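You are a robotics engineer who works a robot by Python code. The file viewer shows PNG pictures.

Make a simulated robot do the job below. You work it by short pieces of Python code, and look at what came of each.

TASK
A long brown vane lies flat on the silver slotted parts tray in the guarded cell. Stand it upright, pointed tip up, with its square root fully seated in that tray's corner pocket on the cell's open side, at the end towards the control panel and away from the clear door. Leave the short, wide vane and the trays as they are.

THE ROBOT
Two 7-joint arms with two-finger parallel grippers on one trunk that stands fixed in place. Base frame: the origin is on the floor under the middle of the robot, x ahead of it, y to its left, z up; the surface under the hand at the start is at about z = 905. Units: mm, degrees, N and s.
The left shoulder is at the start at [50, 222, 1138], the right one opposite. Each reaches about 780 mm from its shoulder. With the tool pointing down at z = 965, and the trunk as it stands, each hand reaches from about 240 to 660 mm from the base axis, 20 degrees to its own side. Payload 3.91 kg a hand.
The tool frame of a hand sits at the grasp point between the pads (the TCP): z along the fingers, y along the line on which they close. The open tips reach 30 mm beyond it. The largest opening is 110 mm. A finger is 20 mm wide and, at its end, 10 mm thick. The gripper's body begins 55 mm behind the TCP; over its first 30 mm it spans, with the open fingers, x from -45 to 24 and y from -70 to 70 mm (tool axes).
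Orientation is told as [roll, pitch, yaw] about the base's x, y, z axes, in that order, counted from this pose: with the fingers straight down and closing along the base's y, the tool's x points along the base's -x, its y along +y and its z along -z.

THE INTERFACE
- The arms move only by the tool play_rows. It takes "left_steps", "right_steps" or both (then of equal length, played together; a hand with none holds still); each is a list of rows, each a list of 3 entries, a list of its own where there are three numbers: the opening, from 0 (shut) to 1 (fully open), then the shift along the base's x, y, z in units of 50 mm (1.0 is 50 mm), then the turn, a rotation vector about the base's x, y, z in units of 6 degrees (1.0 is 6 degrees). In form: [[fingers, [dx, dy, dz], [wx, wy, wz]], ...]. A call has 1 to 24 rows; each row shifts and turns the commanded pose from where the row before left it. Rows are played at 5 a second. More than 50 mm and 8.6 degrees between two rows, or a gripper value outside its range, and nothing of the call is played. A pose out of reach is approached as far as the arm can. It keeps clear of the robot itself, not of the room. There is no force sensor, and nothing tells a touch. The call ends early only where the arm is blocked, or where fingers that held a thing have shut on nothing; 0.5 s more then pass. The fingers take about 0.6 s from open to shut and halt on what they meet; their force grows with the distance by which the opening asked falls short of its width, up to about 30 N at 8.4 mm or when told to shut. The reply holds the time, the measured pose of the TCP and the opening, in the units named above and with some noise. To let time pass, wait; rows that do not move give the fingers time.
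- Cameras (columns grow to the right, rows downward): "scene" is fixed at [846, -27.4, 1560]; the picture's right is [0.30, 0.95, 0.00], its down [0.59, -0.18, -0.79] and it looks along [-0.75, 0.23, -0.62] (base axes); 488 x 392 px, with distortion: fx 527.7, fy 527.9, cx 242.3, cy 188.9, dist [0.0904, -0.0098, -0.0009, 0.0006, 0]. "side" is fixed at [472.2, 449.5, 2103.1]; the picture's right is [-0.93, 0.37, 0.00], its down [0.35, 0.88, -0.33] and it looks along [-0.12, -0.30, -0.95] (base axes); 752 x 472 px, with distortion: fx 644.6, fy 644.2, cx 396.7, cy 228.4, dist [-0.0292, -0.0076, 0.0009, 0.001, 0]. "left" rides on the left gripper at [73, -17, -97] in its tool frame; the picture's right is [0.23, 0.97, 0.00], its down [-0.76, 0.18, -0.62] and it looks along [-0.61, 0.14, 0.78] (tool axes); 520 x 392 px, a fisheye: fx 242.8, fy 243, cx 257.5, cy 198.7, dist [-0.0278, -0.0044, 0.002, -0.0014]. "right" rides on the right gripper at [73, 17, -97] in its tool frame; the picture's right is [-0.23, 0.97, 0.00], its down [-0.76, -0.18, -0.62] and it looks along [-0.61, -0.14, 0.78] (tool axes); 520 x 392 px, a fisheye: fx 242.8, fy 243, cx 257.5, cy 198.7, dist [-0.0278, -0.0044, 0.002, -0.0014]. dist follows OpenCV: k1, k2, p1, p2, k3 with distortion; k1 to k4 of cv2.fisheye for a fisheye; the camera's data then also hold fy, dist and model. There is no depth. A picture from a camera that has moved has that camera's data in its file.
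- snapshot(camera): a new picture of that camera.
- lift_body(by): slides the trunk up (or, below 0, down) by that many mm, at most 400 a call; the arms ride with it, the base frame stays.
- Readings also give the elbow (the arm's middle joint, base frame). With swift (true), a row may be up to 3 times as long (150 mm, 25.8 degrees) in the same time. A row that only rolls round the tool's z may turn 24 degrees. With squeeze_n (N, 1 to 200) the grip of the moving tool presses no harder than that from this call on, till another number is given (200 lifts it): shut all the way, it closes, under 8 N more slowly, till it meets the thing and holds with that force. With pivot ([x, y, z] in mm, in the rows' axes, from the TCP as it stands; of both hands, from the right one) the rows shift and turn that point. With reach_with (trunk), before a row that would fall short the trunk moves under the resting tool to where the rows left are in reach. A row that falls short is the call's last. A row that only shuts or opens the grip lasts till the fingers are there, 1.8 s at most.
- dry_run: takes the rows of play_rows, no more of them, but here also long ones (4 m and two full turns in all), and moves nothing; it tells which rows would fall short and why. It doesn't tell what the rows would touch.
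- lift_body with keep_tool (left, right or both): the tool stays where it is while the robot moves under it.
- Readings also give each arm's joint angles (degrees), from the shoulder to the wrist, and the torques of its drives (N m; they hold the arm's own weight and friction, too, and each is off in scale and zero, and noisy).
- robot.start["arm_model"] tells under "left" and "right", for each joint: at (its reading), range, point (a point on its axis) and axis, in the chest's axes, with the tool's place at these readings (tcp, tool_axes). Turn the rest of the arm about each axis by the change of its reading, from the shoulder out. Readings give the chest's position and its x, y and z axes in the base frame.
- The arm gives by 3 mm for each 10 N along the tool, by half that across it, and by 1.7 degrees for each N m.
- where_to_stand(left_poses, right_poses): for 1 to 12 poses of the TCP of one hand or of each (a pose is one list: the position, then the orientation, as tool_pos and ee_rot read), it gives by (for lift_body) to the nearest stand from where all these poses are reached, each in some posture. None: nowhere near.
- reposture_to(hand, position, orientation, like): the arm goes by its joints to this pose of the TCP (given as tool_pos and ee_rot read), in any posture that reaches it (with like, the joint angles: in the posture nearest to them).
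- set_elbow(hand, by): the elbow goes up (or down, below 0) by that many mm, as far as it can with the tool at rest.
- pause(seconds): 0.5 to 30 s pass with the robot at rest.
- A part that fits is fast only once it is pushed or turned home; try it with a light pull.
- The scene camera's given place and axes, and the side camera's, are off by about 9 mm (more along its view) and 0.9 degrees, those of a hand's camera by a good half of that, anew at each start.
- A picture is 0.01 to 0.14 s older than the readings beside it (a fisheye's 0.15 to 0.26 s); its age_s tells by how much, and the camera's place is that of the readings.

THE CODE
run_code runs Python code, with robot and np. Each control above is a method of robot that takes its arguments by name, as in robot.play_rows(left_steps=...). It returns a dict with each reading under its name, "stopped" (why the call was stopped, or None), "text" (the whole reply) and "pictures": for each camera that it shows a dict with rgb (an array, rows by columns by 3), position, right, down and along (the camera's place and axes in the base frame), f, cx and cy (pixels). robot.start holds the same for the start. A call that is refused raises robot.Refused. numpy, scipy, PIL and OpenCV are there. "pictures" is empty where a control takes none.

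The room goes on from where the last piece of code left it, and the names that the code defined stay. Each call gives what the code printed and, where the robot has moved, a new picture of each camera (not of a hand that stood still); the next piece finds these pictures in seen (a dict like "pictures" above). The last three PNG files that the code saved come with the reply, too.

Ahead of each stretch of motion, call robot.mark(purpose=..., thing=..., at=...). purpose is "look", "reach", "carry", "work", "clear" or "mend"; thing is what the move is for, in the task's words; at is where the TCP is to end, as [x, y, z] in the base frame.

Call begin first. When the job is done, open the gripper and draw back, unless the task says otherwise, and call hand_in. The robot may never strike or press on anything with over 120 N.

Request:
begin()

```text
The code runs in /workdir/runs/start0.
clock: 0.0
left_tool_pos: [237.8, 244.4, 1299.7]
left_ee_rot: [-0.1, 0.0, -0.1]
left_width: 109.9
left_joint angles: [3.4, 135.3, 46.9, 102.0, -28.4, 113.1, -134.6]
left_joint torques: [3.66, 4.23, 2.81, -3.52, 0.1, 0.03, 0.12]
left_elbow: [50.3, 422.7, 1360.6]
right_tool_pos: [341.6, -12.0, 1281.8]
right_ee_rot: [0.0, 0.0, 0.0]
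right_width: 110.1
right_joint angles: [131.8, 10.5, -79.2, 74.4, -51.6, 115.2, -103.0]
right_joint torques: [9.08, 1.72, 3.77, -2.96, 0.07, -0.02, -0.1]
right_elbow: [267.2, -256.1, 1336.6]
trunk travel left (down, up): [-380.0, 103.0]
chest position: [0.6, 0.8, 1138.2]
chest axes: [[1.0, 0.0, 0.0], [0.0, 1.0, 0.0], [0.0, 0.0, 1.0]]
at 0 s; pictures: scene, right, left, side
```

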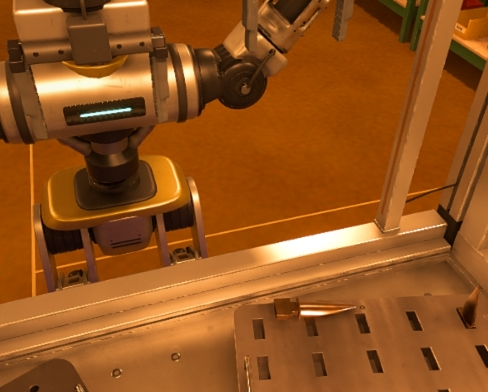

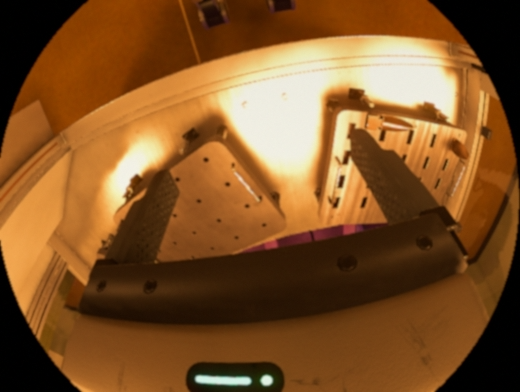

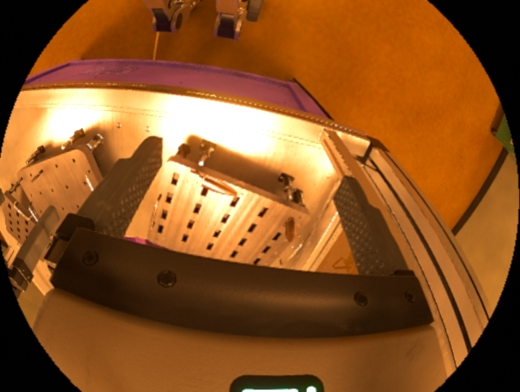

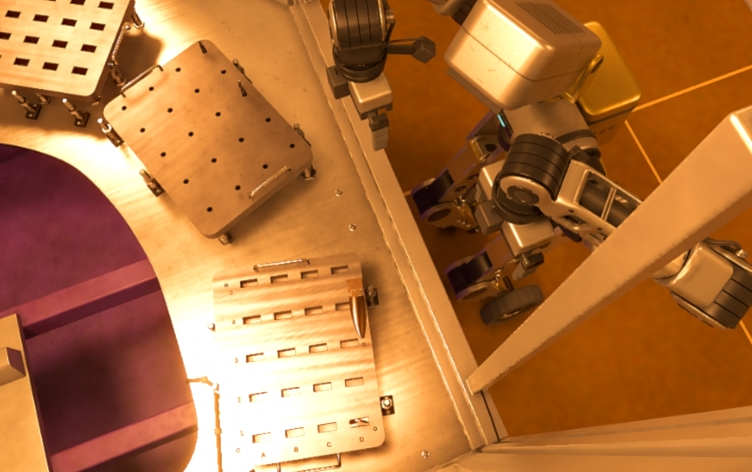

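```python
import cv2, json
from PIL import Image
S=robot.start
print(S.keys())
print(S['arm_model'])
for k,p in S['pictures'].items():
    print(k,{a:(b if a!='rgb' else b.shape) for a,b in p.items()})
def crop(p,box,s,name):
    im=Image.fromarray(p['rgb'] if isinstance(p,dict) else p).crop(box)
    im=im.resize((im.width*s,im.height*s),Image.BICUBIC); im.save(name)
P=S['pictures']
crop(P['scene'],(220,260,488,392),5,'a.png')
crop(P['side'],(190,230,430,472),5,'b.png')
crop(P['left'],(130,120,340,280),6,'c.png')
```

```text
dict_keys(['stopped', 'text', 'clock', 'left_tool_pos', 'left_ee_rot', 'left_width', 'left_joint angles', 'left_joint torques', 'left_elbow', 'right_tool_pos', 'right_ee_rot', 'right_width', 'right_joint angles', 'right_joint torques', 'right_elbow', 'trunk travel left (down, up)', 'chest position', 'chest axes', 'pictures', 'arm_model'])
{'left': {'at': [3.38, 135.29, 46.92, 102.04, -28.36, 113.14, -134.62], 'range': [[-66.0, 170.0], [-23.0, 147.0], [-147.0, 147.0], [2.0, 144.0], [-164.0, 164.0], [-115.0, 115.0], [-172.0, 172.0]], 'point': [[50.0, 157.8, 0.0], [50.0, 222.2, 0.0], [46.3, 285.0, 63.3], [50.6, 421.2, 222.2], [112.0, 372.5, 274.6], [238.5, 244.3, 351.6], [238.5, 244.3, 296.6]], 'axis': [[0.0, -1.0, 0.0], [0.9983, 0.0, 0.059], [0.0419, -0.7035, -0.7095], [0.7575, 0.4854, -0.4365], [-0.6459, 0.6544, -0.3931], [0.7117, 0.7025, 0.0002], [-0.0003, 0.0, 1.0]], 'slides': [False, False, False, False, False, False, False], 'tcp': [238.5, 244.3, 161.6], 'tool_axes': [[-1.0, -0.0002, -0.0003], [-0.0002, 1.0, 0.0], [0.0003, 0.0, -1.0]]}, 'right': {'at': [131.85, 10.47, -79.19, 74.42, -51.57, 115.16, -103.05], 'range': [[-66.0, 170.0], [-23.0, 147.0], [-147.0, 147.0], [2.0, 144.0], [-164.0, 164.0], [-115.0, 115.0], [-172.0, 172.0]], 'point': [[50.0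, -157.8, 0.0], [50.0, -222.2, 0.0], [115.4, -238.5, 58.6], [268.2, -257.0, 200.4], [301.1, -184.5, 250.9], [341.1, -11.8, 334.2], [341.1, -11.8, 279.2]], 'axis': [[0.0, -1.0, 0.0], [0.6671, 0.0, -0.7449], [0.7325, -0.1818, 0.656], [-0.6807, -0.1845, 0.709], [0.2043, 0.8816, 0.4256], [-0.9742, 0.2257, 0.0], [0.0001, 0.0004, -1.0]], 'slides': [False, False, False, False, False, False, False], 'tcp': [341.1, -11.7, 144.2], 'tool_axes': [[-1.0, -0.0001, -0.0001], [-0.0001, 1.0, 0.0004], [0.0001, 0.0004, -1.0]]}}
scene {'position': array([ 846. ,  -27.4, 1560. ]), 'right': array([0.2977, 0.9547, 0.    ]), 'down': array([ 0.5907, -0.1842, -0.7856]), 'along': array([-0.75  ,  0.2338, -0.6187]), 'f': 527.7, 'cx': 242.3, 'cy': 188.9, 'fy': 527.9, 'dist': array([ 0.0904, -0.0098, -0.0009,  0.0006,  0.    ]), 'model': 'radial', 'age_s': 0.08, 'rgb': (392, 488, 3)}
right {'position': array([ 268. ,    5.3, 1378.4]), 'right': array([2.278e-01, 9.737e-01, 2.000e-04]), 'down': array([ 0.761 , -0.1782,  0.6239]), 'along': array([ 0.6075, -0.1421, -0.7816]), 'f': 242.8, 'cx': 257.5, 'cy': 198.7, 'fy': 243.0, 'dist': array([-0.0278, -0.0044,  0.002 , -0.0014]), 'model': 'fisheye', 'age_s': 0.192, 'rgb': (392, 520, 3)}
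left {'position': array([ 165.7,  227.4, 1397.9]), 'right': array([-0.2271,  0.9739,  0.0013]), 'down': array([0.7618, 0.1768, 0.6232]), 'along': array([ 0.6067,  0.1425, -0.7821]), 'f': 242.8, 'cx': 257.5, 'cy': 198.7, 'fy': 243.0, 'dist': array([-0.0278, -0.0044,  0.002 , -0.0014]), 'model': 'fisheye', 'age_s': 0.208, 'rgb': (392, 520, 3)}
side {'position': array([ 472.2,  449.5, 2103.1]), 'right': array([-0.9277,  0.3732,  0.    ]), 'down': array([ 0.3528,  0.877 , -0.3263]), 'along': array([-0.1218, -0.3027, -0.9453]), 'f': 644.6, 'cx': 396.7, 'cy': 228.4, 'fy': 644.2, 'dist': array([-0.0292, -0.0076,  0.0009,  0.001 ,  0.    ]), 'model': 'radial', 'age_s': 0.096, 'rgb': (472, 752, 3)}
at 0 s; pictures: a.png, b.png, c.png
```

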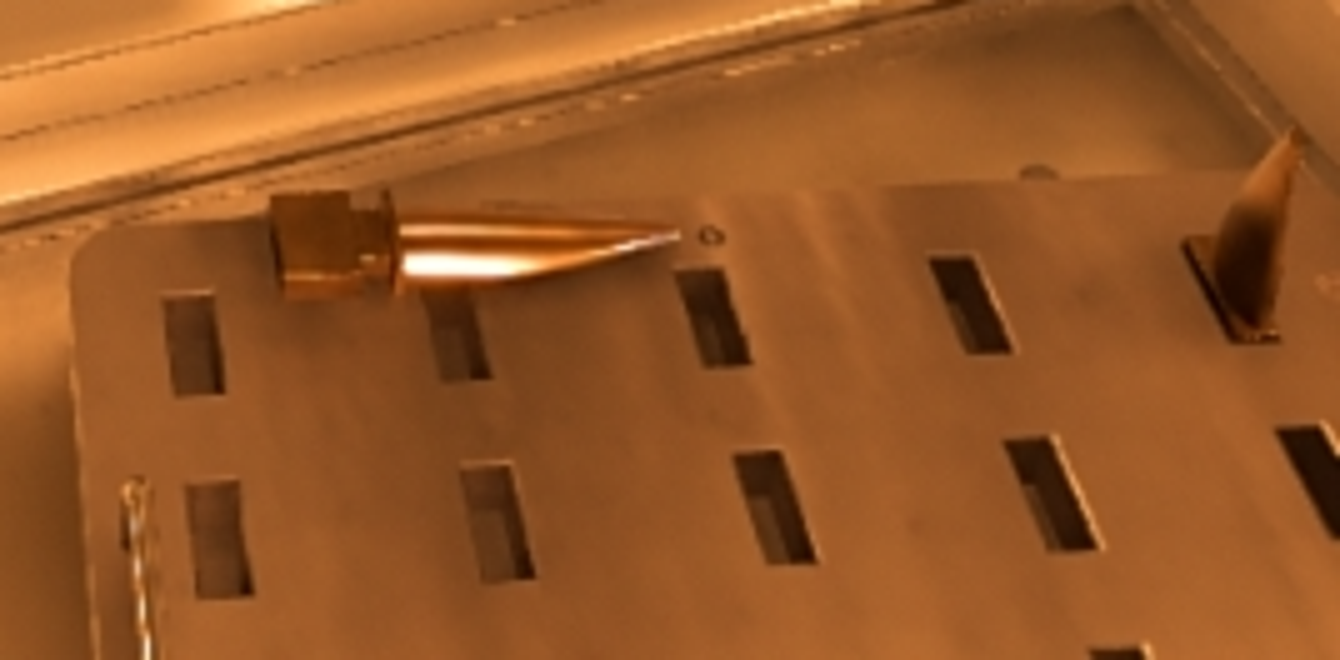

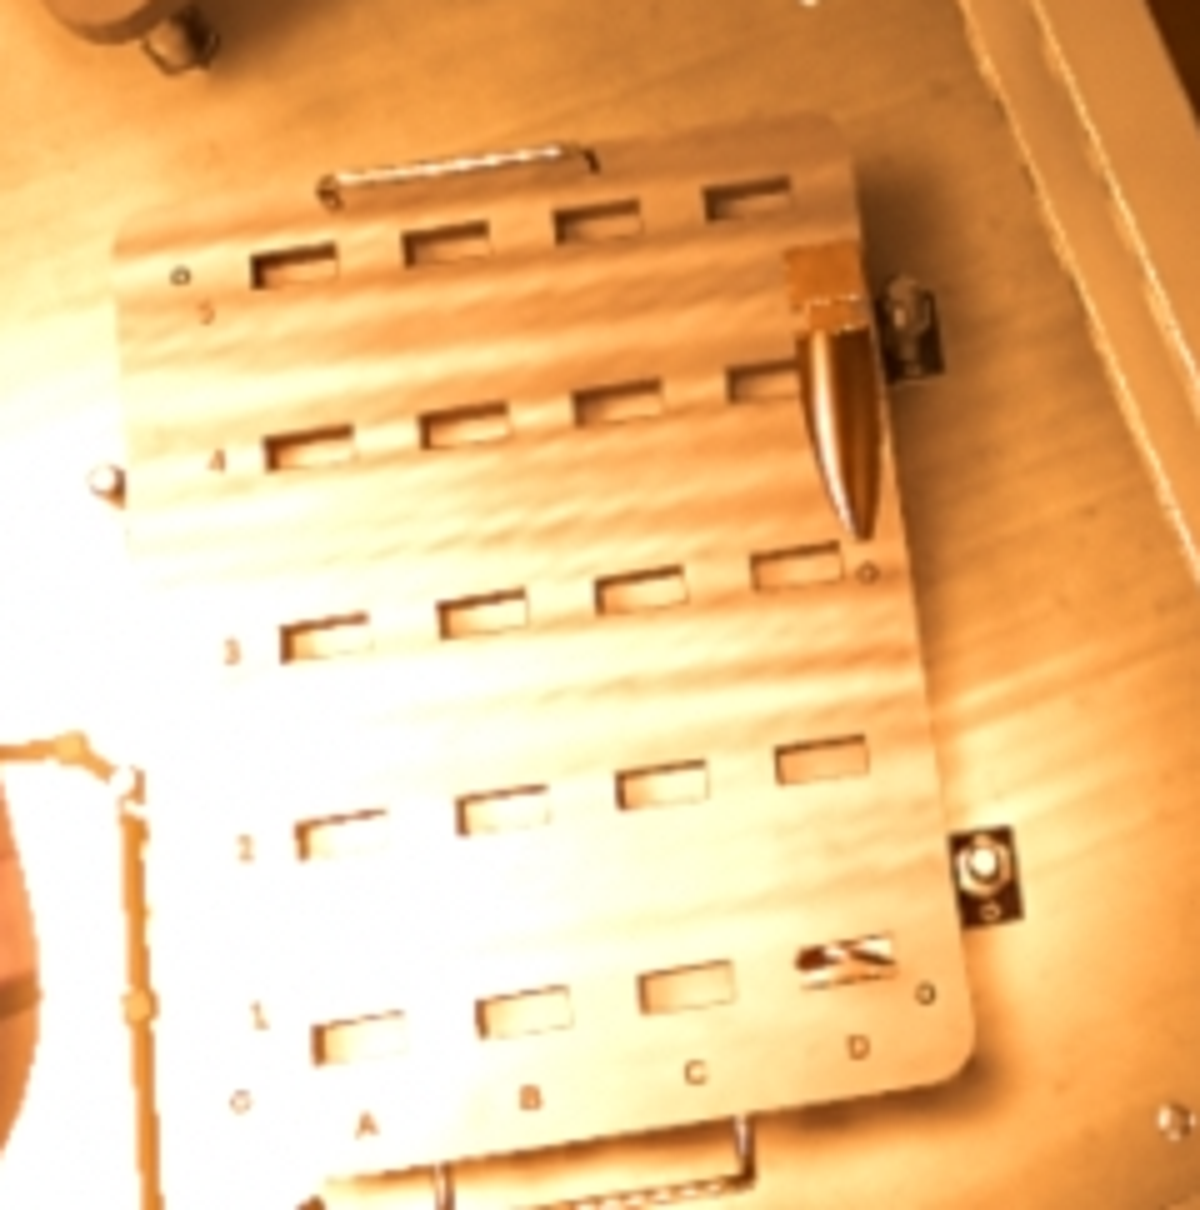

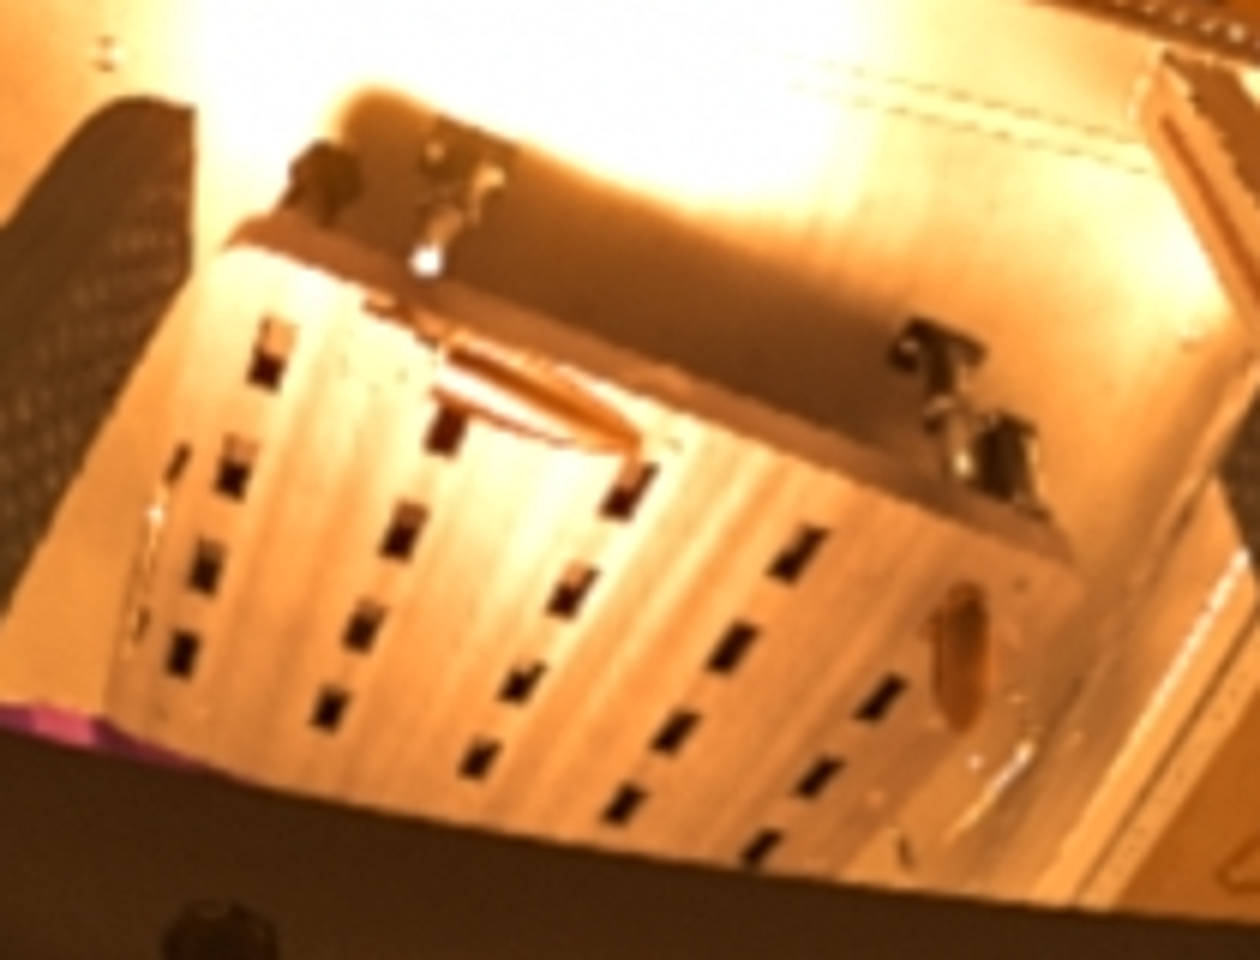

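```python
crop(P['right'],(0,0,520,392),3,'a.png')
crop(P['left'],(0,0,520,392),3,'b.png')
crop(P['side'],(0,0,752,472),2,'c.png')
```

```text
at 0 s; pictures: a.png, b.png, c.png
```

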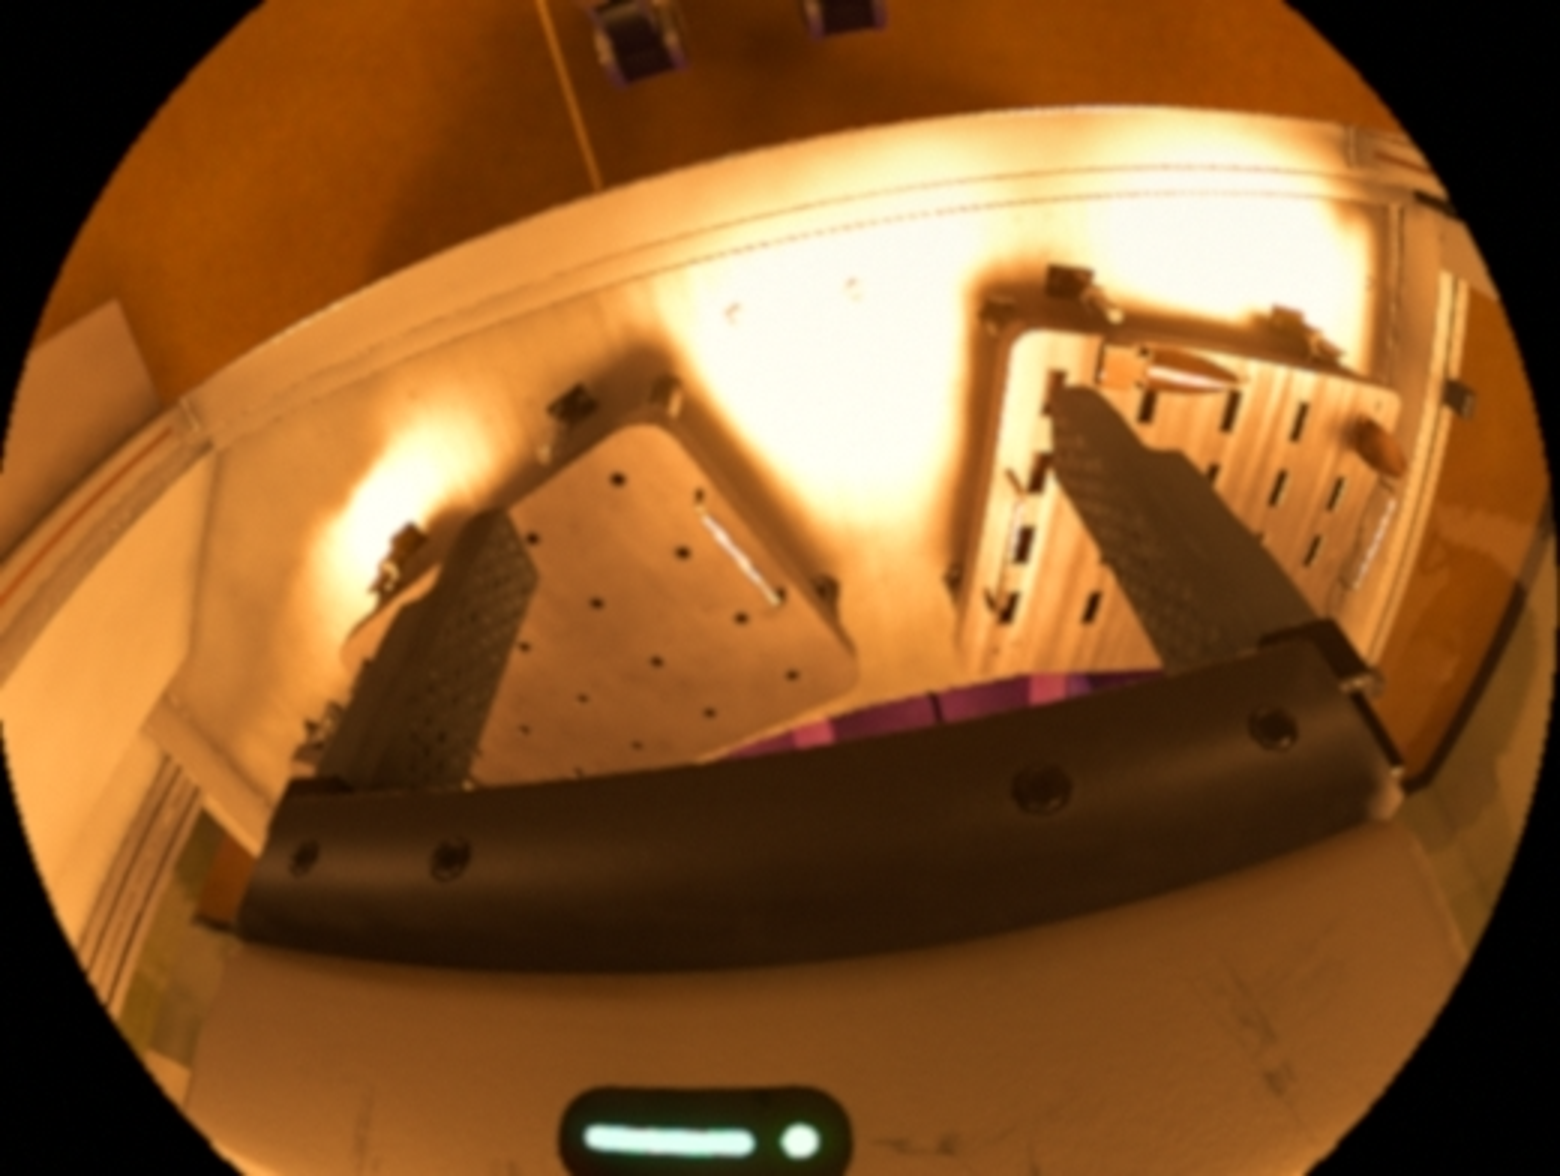

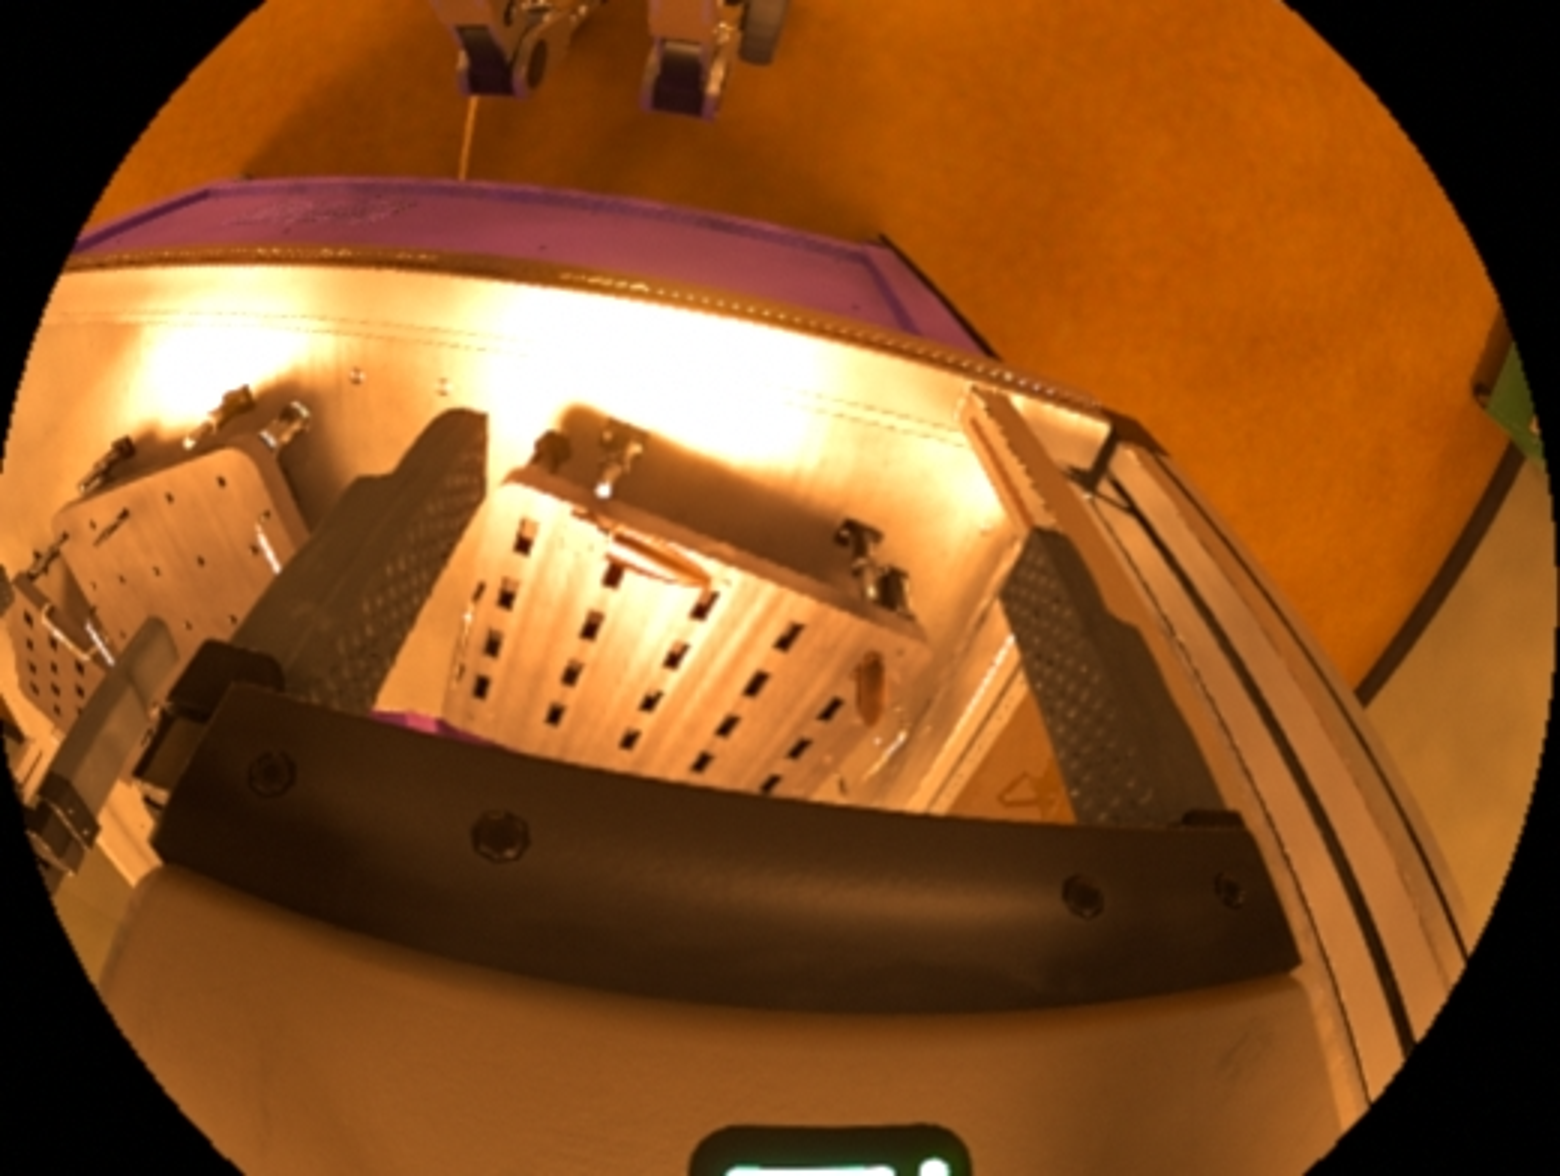

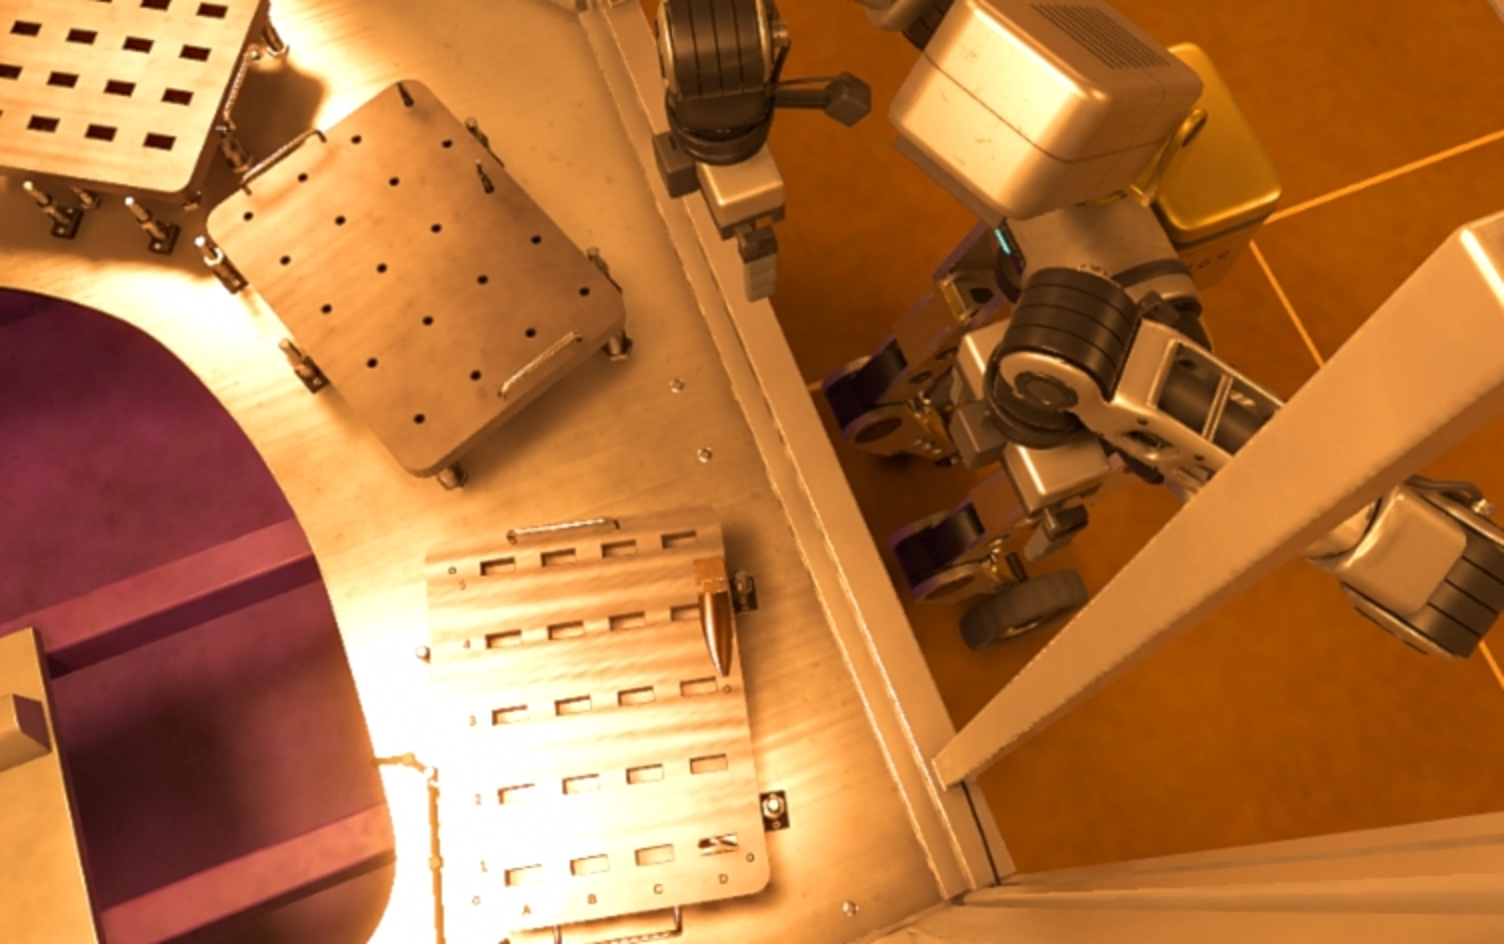

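```python
from scipy.spatial.transform import Rotation as Rot
from scipy.optimize import least_squares
def K(p): return np.array([[p['f'],0,p['cx']],[0,p['fy'],p['cy']],[0,0,1.]])
def Rm(p):
    M=np.array([p['right'],p['down'],p['along']],float).T
    u,s,vt=np.linalg.svd(M); return u@vt
def ray(p,uv):
    uv=np.array(uv,float).reshape(-1,1,2)
    if p['model']=='fisheye': n=cv2.fisheye.undistortPoints(uv,K(p),np.array(p['dist'],float))
    else: n=cv2.undistortPoints(uv,K(p),np.array(p['dist'],float))
    n=n.reshape(-1,2); d=np.c_[n,np.ones(len(n))]@Rm(p).T
    return d/np.linalg.norm(d,axis=1)[:,None]
def proj(p,X):
    X=np.array(X,float).reshape(-1,3); c=(X-p['position'])@Rm(p)
    if p['model']=='fisheye':
        r=np.hypot(c[:,0],c[:,1]); th=np.arctan2(r,c[:,2]); k=p['dist']
        td=th*(1+k[0]*th**2+k[1]*th**4+k[2]*th**6+k[3]*th**8)
        return np.c_[p['f']*td*c[:,0]/r+p['cx'],p['fy']*td*c[:,1]/r+p['cy']]
    return cv2.projectPoints(c,np.zeros(3),np.zeros(3),K(p),np.array(p['dist'],float))[0].reshape(-1,2)
def onz(p,uv,z):
    d=ray(p,uv); t=(z-p['position'][2])/d[:,2]; return p['position']+d*t[:,None]
def tri(obs):
    A=np.zeros((3,3));b=np.zeros(3)
    for p,uv in obs:
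        d=ray(p,uv)[0];M=np.eye(3)-np.outer(d,d);A+=M;b+=M@p['position']
    X=np.linalg.solve(A,b); return X,[np.round(proj(p,X)[0]-uv,1) for p,uv in obs]
def avg(cam,n=8):
    ps=[robot.snapshot(camera=cam)['pictures'][cam] for i in range(n)]
    q=dict(ps[0]); q['f32']=np.mean([p['rgb'].astype(np.float32) for p in ps],0); q['rgb']=q['f32'].round().astype(np.uint8)
    for k in('position','right','down','along'): q[k]=np.mean([p[k] for p in ps],0)
    return q
np.set_printoptions(suppress=True,precision=2,linewidth=150)
A0={c:avg(c,6) for c in('scene','side','left','right')}
def crop(p,box,s,name,pts=None,gain=None,lines=None,grid=True):
    a=p['f32'] if 'f32' in p else p['rgb'].astype(np.float32)
    x0,y0,x1,y1=box
    a=cv2.resize(a[y0:y1,x0:x1],None,fx=s,fy=s,interpolation=cv2.INTER_CUBIC)
    if gain: a=255*(np.clip(a,0,255)/255)**gain
    a=np.clip(a,0,255).astype(np.uint8).copy()
    T=lambda u:(int(round(((u[0]-x0+.5)*s-.5)*16)),int(round(((u[1]-y0+.5)*s-.5)*16)))
    if grid:
        st=10 if s>5 else 20
        for x in range(-(-x0//st)*st,x1,st):
            X=int((x-x0+.5)*s); cv2.line(a,(X,0),(X,8),(0,255,255),1); cv2.putText(a,str(x),(X-12,20),0,.4,(0,255,255),1)
        for y in range(-(-y0//st)*st,y1,st):
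            Y=int((y-y0+.5)*s); cv2.line(a,(0,Y),(8,Y),(0,255,255),1); cv2.putText(a,str(y),(10,Y+4),0,.4,(0,255,255),1)
    if pts is not None:
        for u in pts: cv2.circle(a,T(u),40,(0,255,0),1,cv2.LINE_AA,4)
    if lines is not None:
        for L in lines:
            for u,v in zip(L[:-1],L[1:]): cv2.line(a,T(u),T(v),(0,200,255),1,cv2.LINE_AA,4)
    Image.fromarray(a).save(name)
crop(A0['scene'],(245,285,375,350),12,'a.png',gain=.8)
crop(A0['side'],(320,255,385,350),12,'b.png')
crop(A0['right'],(335,100,425,160),14,'c.png')
```

```text
at 0 s; pictures: a.png, b.png, c.png
```

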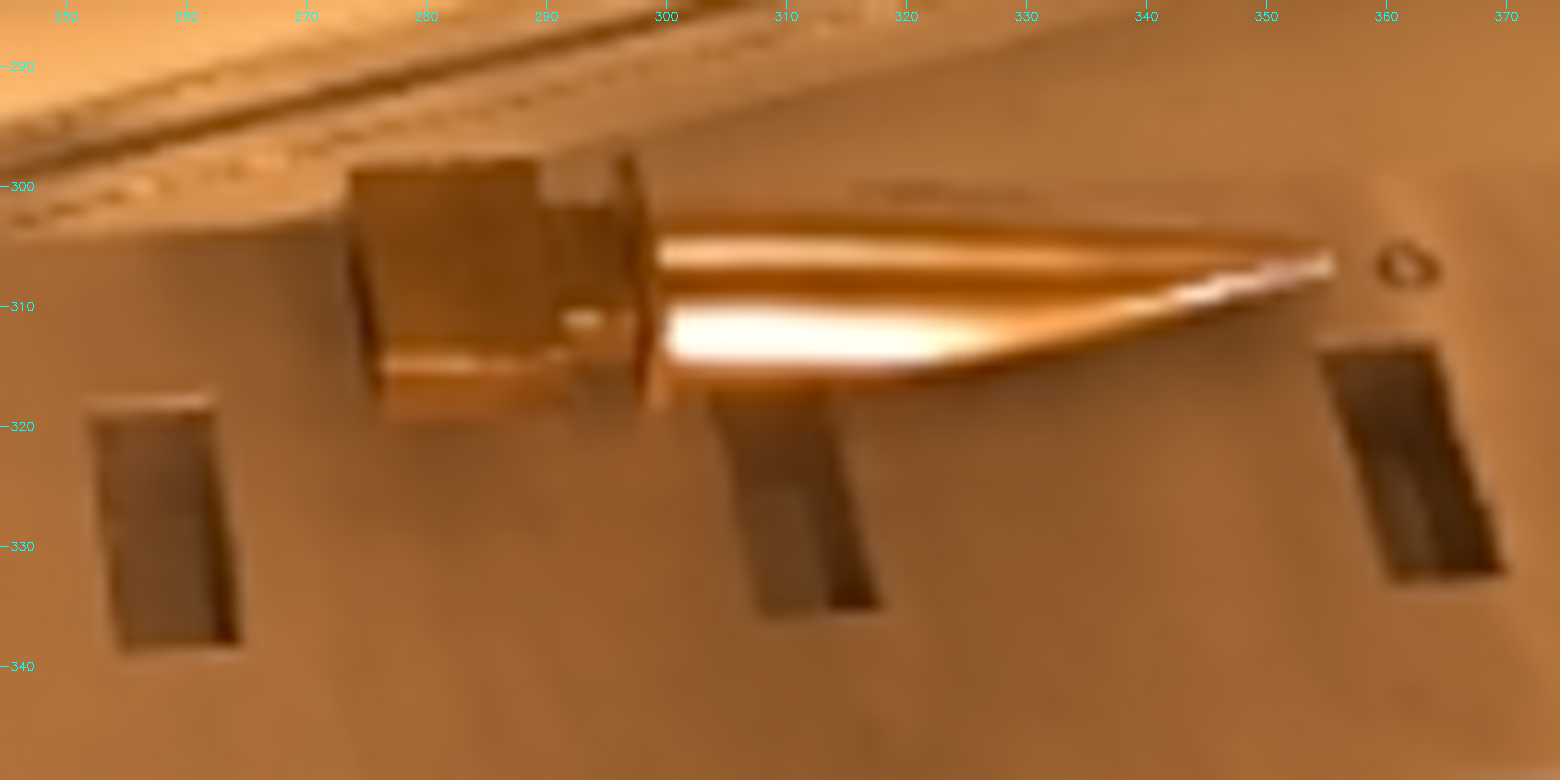

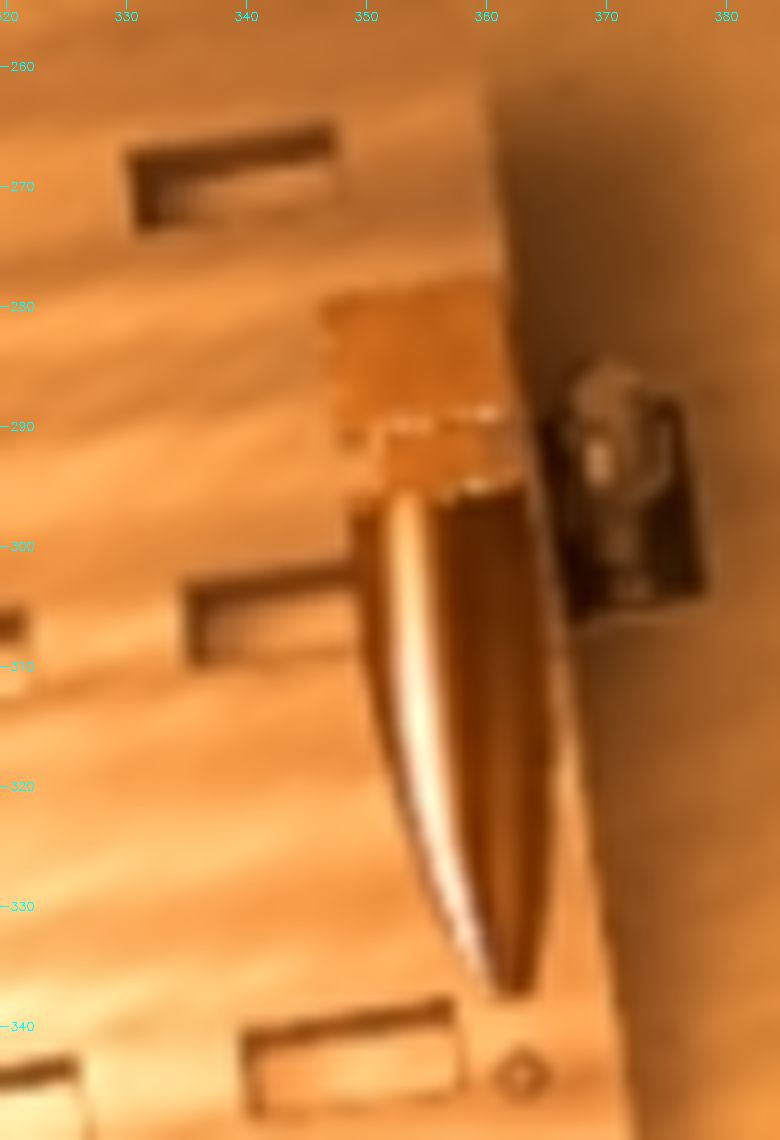

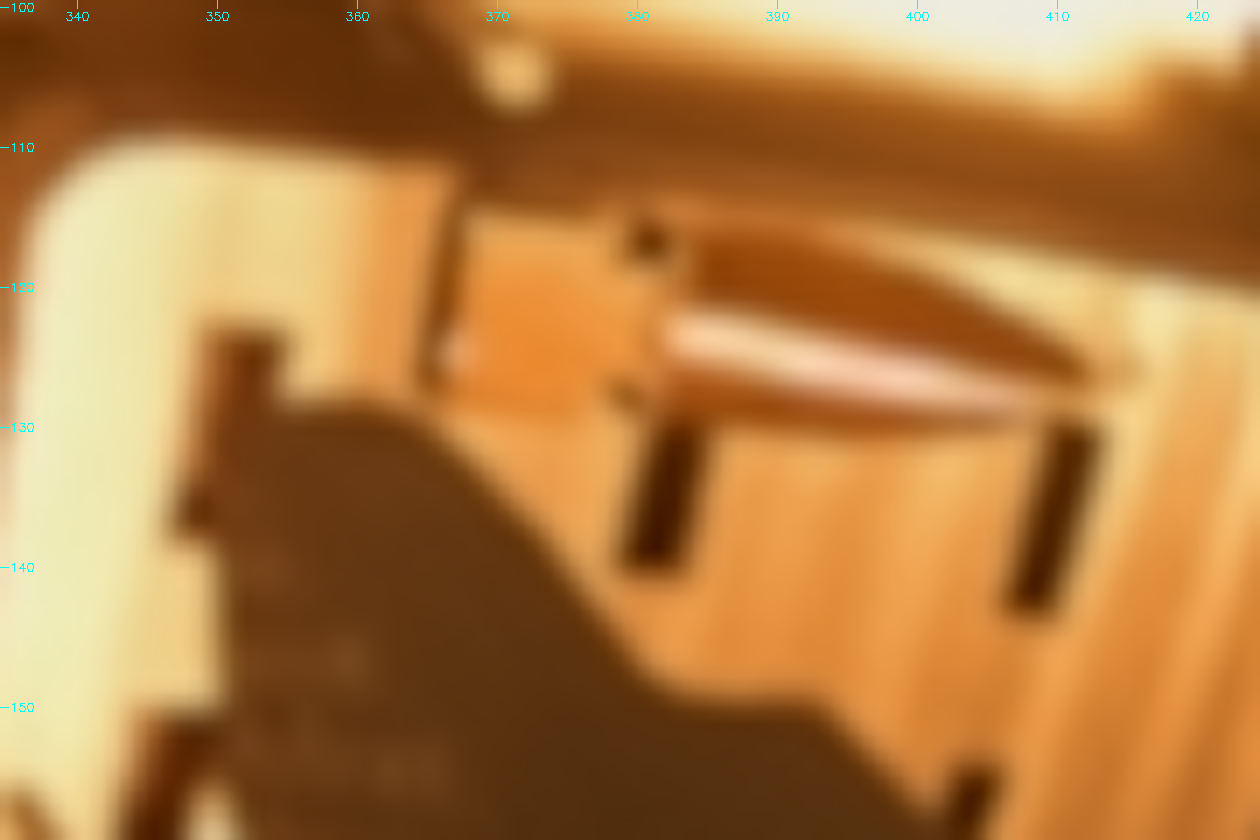

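```python
def unc(u,o,s): return np.array([(u[0]+.5)/s-.5+o[0],(u[1]+.5)/s-.5+o[1]])
obs={'side':{k:unc(v,(190,230),5) for k,v in dict(A5=(295,266),B5=(446,244),C5=(598,221),D5=(747,199),A4=(309,448),B4=(465,425),C4=(618,402),A3=(326,638),B3=(483,614),C3=(640,590),D3=(797,566),A2=(342,835),B2=(503,810),C2=(662,785),D2=(822,760),A1=(360,1038),B1=(525,1012),C1=(687,986)).items()},
'scene':{k:unc(v,(220,260),5) for k,v in dict(D5=(194,345),C5=(220,539),C4=(498,521),D3=(713,318),C3=(777,508),D2=(972,304),C2=(1054,494)).items()},
'left':{k:unc(v,(130,120),6) for k,v in dict(D5=(272,353),C5=(235,467),B5=(205,567),A5=(183,653),C4=(404,531),B4=(363,624),A4=(329,706),D3=(630,490),C3=(571,591),B3=(522,677),A3=(481,755),D2=(800,554),C2=(733,646),B2=(675,728),A2=(625,801),C1=(881,698),B1=(820,775)).items()},
'right':{'D3':np.array([409.8,136.5]),'D5':np.array([351,130.5]),**{k:unc(v,(0,0),3) for k,v in dict(D2=(1299,420),C2=(1278,487),C1=(1336,493),B1=(1313,550),A4=(1091,607),B5=(1023,545)).items()}}}
def adj(p,d):
    q=dict(p); R=Rot.from_rotvec(np.radians(d[3:])).as_matrix()@Rm(p)
    q['position']=p['position']+d[:3]; q['right'],q['down'],q['along']=R.T; return q
def pk(g,k):
    a=np.radians(g[3]); u=np.array([np.cos(a),np.sin(a),0]); v=np.array([-np.sin(a),np.cos(a),0])
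    return g[:3]+u*g[4]*'DCBA'.index(k[0])+v*g[5]*(5-int(k[1]))
cams=['side','scene','left','right']
def res(x):
    r=[]
    for i,c in enumerate(cams):
        d=x[6+6*i:12+6*i]; q=adj(A0[c],d)
        r+=list((proj(q,[pk(x,k) for k in obs[c]])-np.array(list(obs[c].values()))).ravel()/.4)
        f=1 if i<2 else .55
        r+=list(d[:3]/(5.5*f))+list(d[3:]/(.52*f))
    return np.array(r)
s=least_squares(res,np.r_[450,100,950,15,55,70,np.zeros(24)])
print(s.x[:6],s.x[6:].reshape(4,6),np.sqrt(np.mean(s.fun**2)), np.sqrt(np.diag(np.linalg.inv(s.jac.T@s.jac)))[:6])
G=s.x[:6].copy(); C0={c:adj(A0[c],s.x[6+6*i:12+6*i]) for i,c in enumerate(cams)}
z=G[2]
print('D5 scene',onz(C0['scene'],[(252,318.7),(262.2,318.3),(264.5,338.2),(254.3,338.8)],z))
print('D3 side',onz(C0['side'],[(339.6,340.2),(357.2,337.6),(358.2,345.3),(340.5,347.8)],z))
print('tip',tri([(C0['scene'],(355.5,306.5)),(C0['side'],(362.3,337.5)),(C0['right'],(412.5,127.5))]))
print('root a',tri([(C0['scene'],(273.6,298.8)),(C0['side'],(361,277.3)),(C0['right'],(367.8,114.3))]))
print('root b',tri([(C0['scene'],(276,314.8)),(C0['side'],(346.2,279.5)),(C0['right'],(365.7,128))]))
print('root c',tri([(C0['scene'],(289.3,297.8)),(C0['side'],(362.3,288.6))]))
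print('root d',tri([(C0['scene'],(291.7,314.2)),(C0['side'],(347.5,290.7))]))
print('post',tri([(C0['scene'],(387,232)),(C0['side'],(474,393))]))
print('short tip',tri([(C0['scene'],(479,286)),(C0['left'],unc((960,725),(130,120),6))]))
print('handle',tri([(C0['scene'],unc((135,485),(220,260),5)),(C0['side'],unc((585,150),(190,230),5))]))
```

```text
[ 454.19  127.44 1007.44  -13.08   53.76   65.68] [[ 0.37  0.14  5.91 -0.12 -0.04 -0.02]
 [-5.81  6.14 -6.57  0.5  -0.08 -0.28]
 [-1.12 -0.18 -2.3   0.2  -0.13  0.26]
 [ 2.76 -1.72  2.49  0.24 -0.26 -0.36]] 0.5139017650398547 [2.46 2.3  4.01 0.2  0.35 0.41]
D5 scene [[ 437.16  124.43 1007.44]
 [ 440.39  137.03 1007.44]
 [ 469.36  129.83 1007.44]
 [ 466.5   117.59 1007.44]]
D3 side [[ 497.19  245.47 1007.44]
 [ 467.7   252.53 1007.44]
 [ 470.79  265.44 1007.44]
 [ 500.27  258.18 1007.44]]
tip (array([ 461.  ,  256.48, 1013.11]), [array([-0.2, -0.5]), array([-0.8,  0.2]), array([ 0. , -0.5])])
root a (array([ 423.78,  158.  , 1017.9 ]), [array([-0.1,  0.4]), array([ 0.1, -0.2]), array([0.4, 0. ])])
root b (array([ 448.83,  152.31, 1018.27]), [array([0.2, 0.3]), array([ 0.3, -0.2]), array([0. , 0.2])])
root c (array([ 429.07,  178.15, 1019.41]), [array([0.3, 0.1]), array([ 0.1, -0.2])])
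root d (array([ 454.03,  171.7 , 1018.72]), [array([0.5, 0.2]), array([ 0.1, -0.3])])
post (array([309.83, 405.4 , 964.77]), [array([3.8, 1.6]), array([ 1.3, -3.5])])
short tip (array([ 513.5 ,  381.08, 1067.22]), [array([-1.6,  0.7]), array([0.7, 0.6])])
handle (array([ 501.4 ,   96.06, 1029.24]), [array([0., 0.]), array([ 0., -0.])])
at 0 s; pictures: none, as the robot has not moved
```

```python
print('pin',tri([(C0['left'],(200.8,163)),(C0['side'],(369.8,290)),(C0['right'],(371.3,104.7))]))
print('tray2 hole',tri([(C0['side'],(292,145.6)),(C0['right'],unc((618,480),(0,0),3)),(C0['left'],unc((222,482),(0,0),3))]))
print('tray2 handle',tri([(C0['side'],(288,168)),(C0['right'],unc((703,513),(0,0),3))]),tri([(C0['side'],(251,194)),(C0['right'],unc((778,603),(0,0),3))]))
print('tray2 corner',onz(C0['side'],[(312,155),(212,238)],1005))
print('screw',tri([(C0['side'],(352,227.3)),(C0['scene'],(176,357)),(C0['right'],unc((852,290),(0,0),3))]))
print('post',tri([(C0['scene'],(376,224)),(C0['side'],(466,381))]),onz(C0['side'],[(466,381),(474,395),(486,388)],960))
for c in('left','right'):
    print(proj(C0['side'],[C0[c]['position'],S[c+'_tool_pos'],S[c+'_elbow']]))
R0=np.diag([-1.,1,-1])
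def Rof(e): return Rot.from_euler('xyz',e,degrees=True).as_matrix()@R0
def Eof(R): return Rot.from_matrix(R@R0.T).as_euler('xyz',degrees=True)
def uv(yaw):
    a=np.radians(yaw); return np.array([np.cos(a),np.sin(a),0]),np.array([-np.sin(a),np.cos(a),0])
U,V=uv(G[3]); Z=np.array([0,0,1.])
def Rt(a,yaw=None,sg=1):
    u,v=uv(G[3] if yaw is None else yaw); a=np.radians(a)
    z=-np.sin(a)*v-np.cos(a)*Z; x=sg*(-np.cos(a)*v+np.sin(a)*Z); return np.c_[x,np.cross(z,x),z]
def rows(p0,Ra,wps):
    out=[]
    for g,p,R in wps:
        out.append([float(g),list(map(float,(np.array(p)-p0)/50)),list(map(float,Rot.from_matrix(R@Ra.T).as_rotvec(degrees=True)/6))]); p0=np.array(p);Ra=R
    return out
gp=G[:3]-23.7*U+57*V+5*Z
for sg in(1,-1):
    Ra,Rb=Rt(45,sg=sg),Rt(-45,sg=sg)
    pa=gp-25*Ra[:,2]; pb=G[:3]+15*Z-25*Rb[:,2]
    print(Eof(Ra),Eof(Rb))
    r=robot.dry_run(left_steps=rows(np.array(S['left_tool_pos']),Rof(S['left_ee_rot']),[(.5,pa+80*Z,Ra),(.5,pa,Ra),(.5,pa+60*Z,Ra),(.5,pb+50*Z,Rb),(.5,pb,Rb)]))
    print(r['text'])
crop(A0['side'],(300,0,560,300),5,'a.png',gain=.7)
crop(A0['scene'],(220,0,380,80),8,'b.png',gain=.7)
```

```text
pin (array([417.19, 176.9 , 991.11]), [array([ 0.9, -0.2]), array([-0.6, -0.9]), array([ 0.1, -0. ])])
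tray2 hole (array([ 453.75, -133.64, 1007.47]), [array([-0.1,  0.4]), array([ 0. , -0.2]), array([-0.3,  0. ])])
tray2 handle (array([ 475.8 ,  -84.03, 1029.03]), [array([-0.6, -0.7]), array([ 0.7, -0.6])]) (array([ 554.3 ,  -60.02, 1025.65]), [array([0.1, 0.1]), array([-0.1,  0.1])])
tray2 corner [[ 424.51 -102.7  1005.  ]
 [ 647.82  -14.47 1005.  ]]
screw (array([399.57,  28.32, 914.84]), [array([-0.1, -0.6]), array([0.1, 0.5]), array([ 0.5, -0.3])])
post (array([315.95, 380.66, 992.3 ]), [array([5.9, 2.4]), array([ 1.9, -5.4])]) [[318.32 385.92 960.  ]
 [315.11 412.91 960.  ]
 [290.89 409.89 960.  ]]
[[564.89 170.89]
 [503.84 230.39]
 [716.5  289.18]]
[[413.13  59.24]
 [362.57 105.35]
 [349.32 -60.07]]
[ 0.   45.   76.92] [  0.   -45.    76.92]
left hand would fall short: row 4, 5 (row 4: joint 1, 2 at its end (1 is at the shoulder); short by 41.0 mm and 38.0 degrees; another posture of the arm reaches the last pose; with reach_with the robot looks for a place from which the rows are in reach)
[   0.    -45.   -103.08] [   0.     45.   -103.08]
left hand would fall short: row 1, 2, 3, 4, 5 (row 1: joint 1, 7 at its end (1 is at the shoulder); short by 138.0 mm and 54.0 degrees; another posture of the arm reaches the last pose; with reach_with the robot looks for a place from which the rows are in reach)
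at 0 s; pictures: scene, side, a.png, b.png
```

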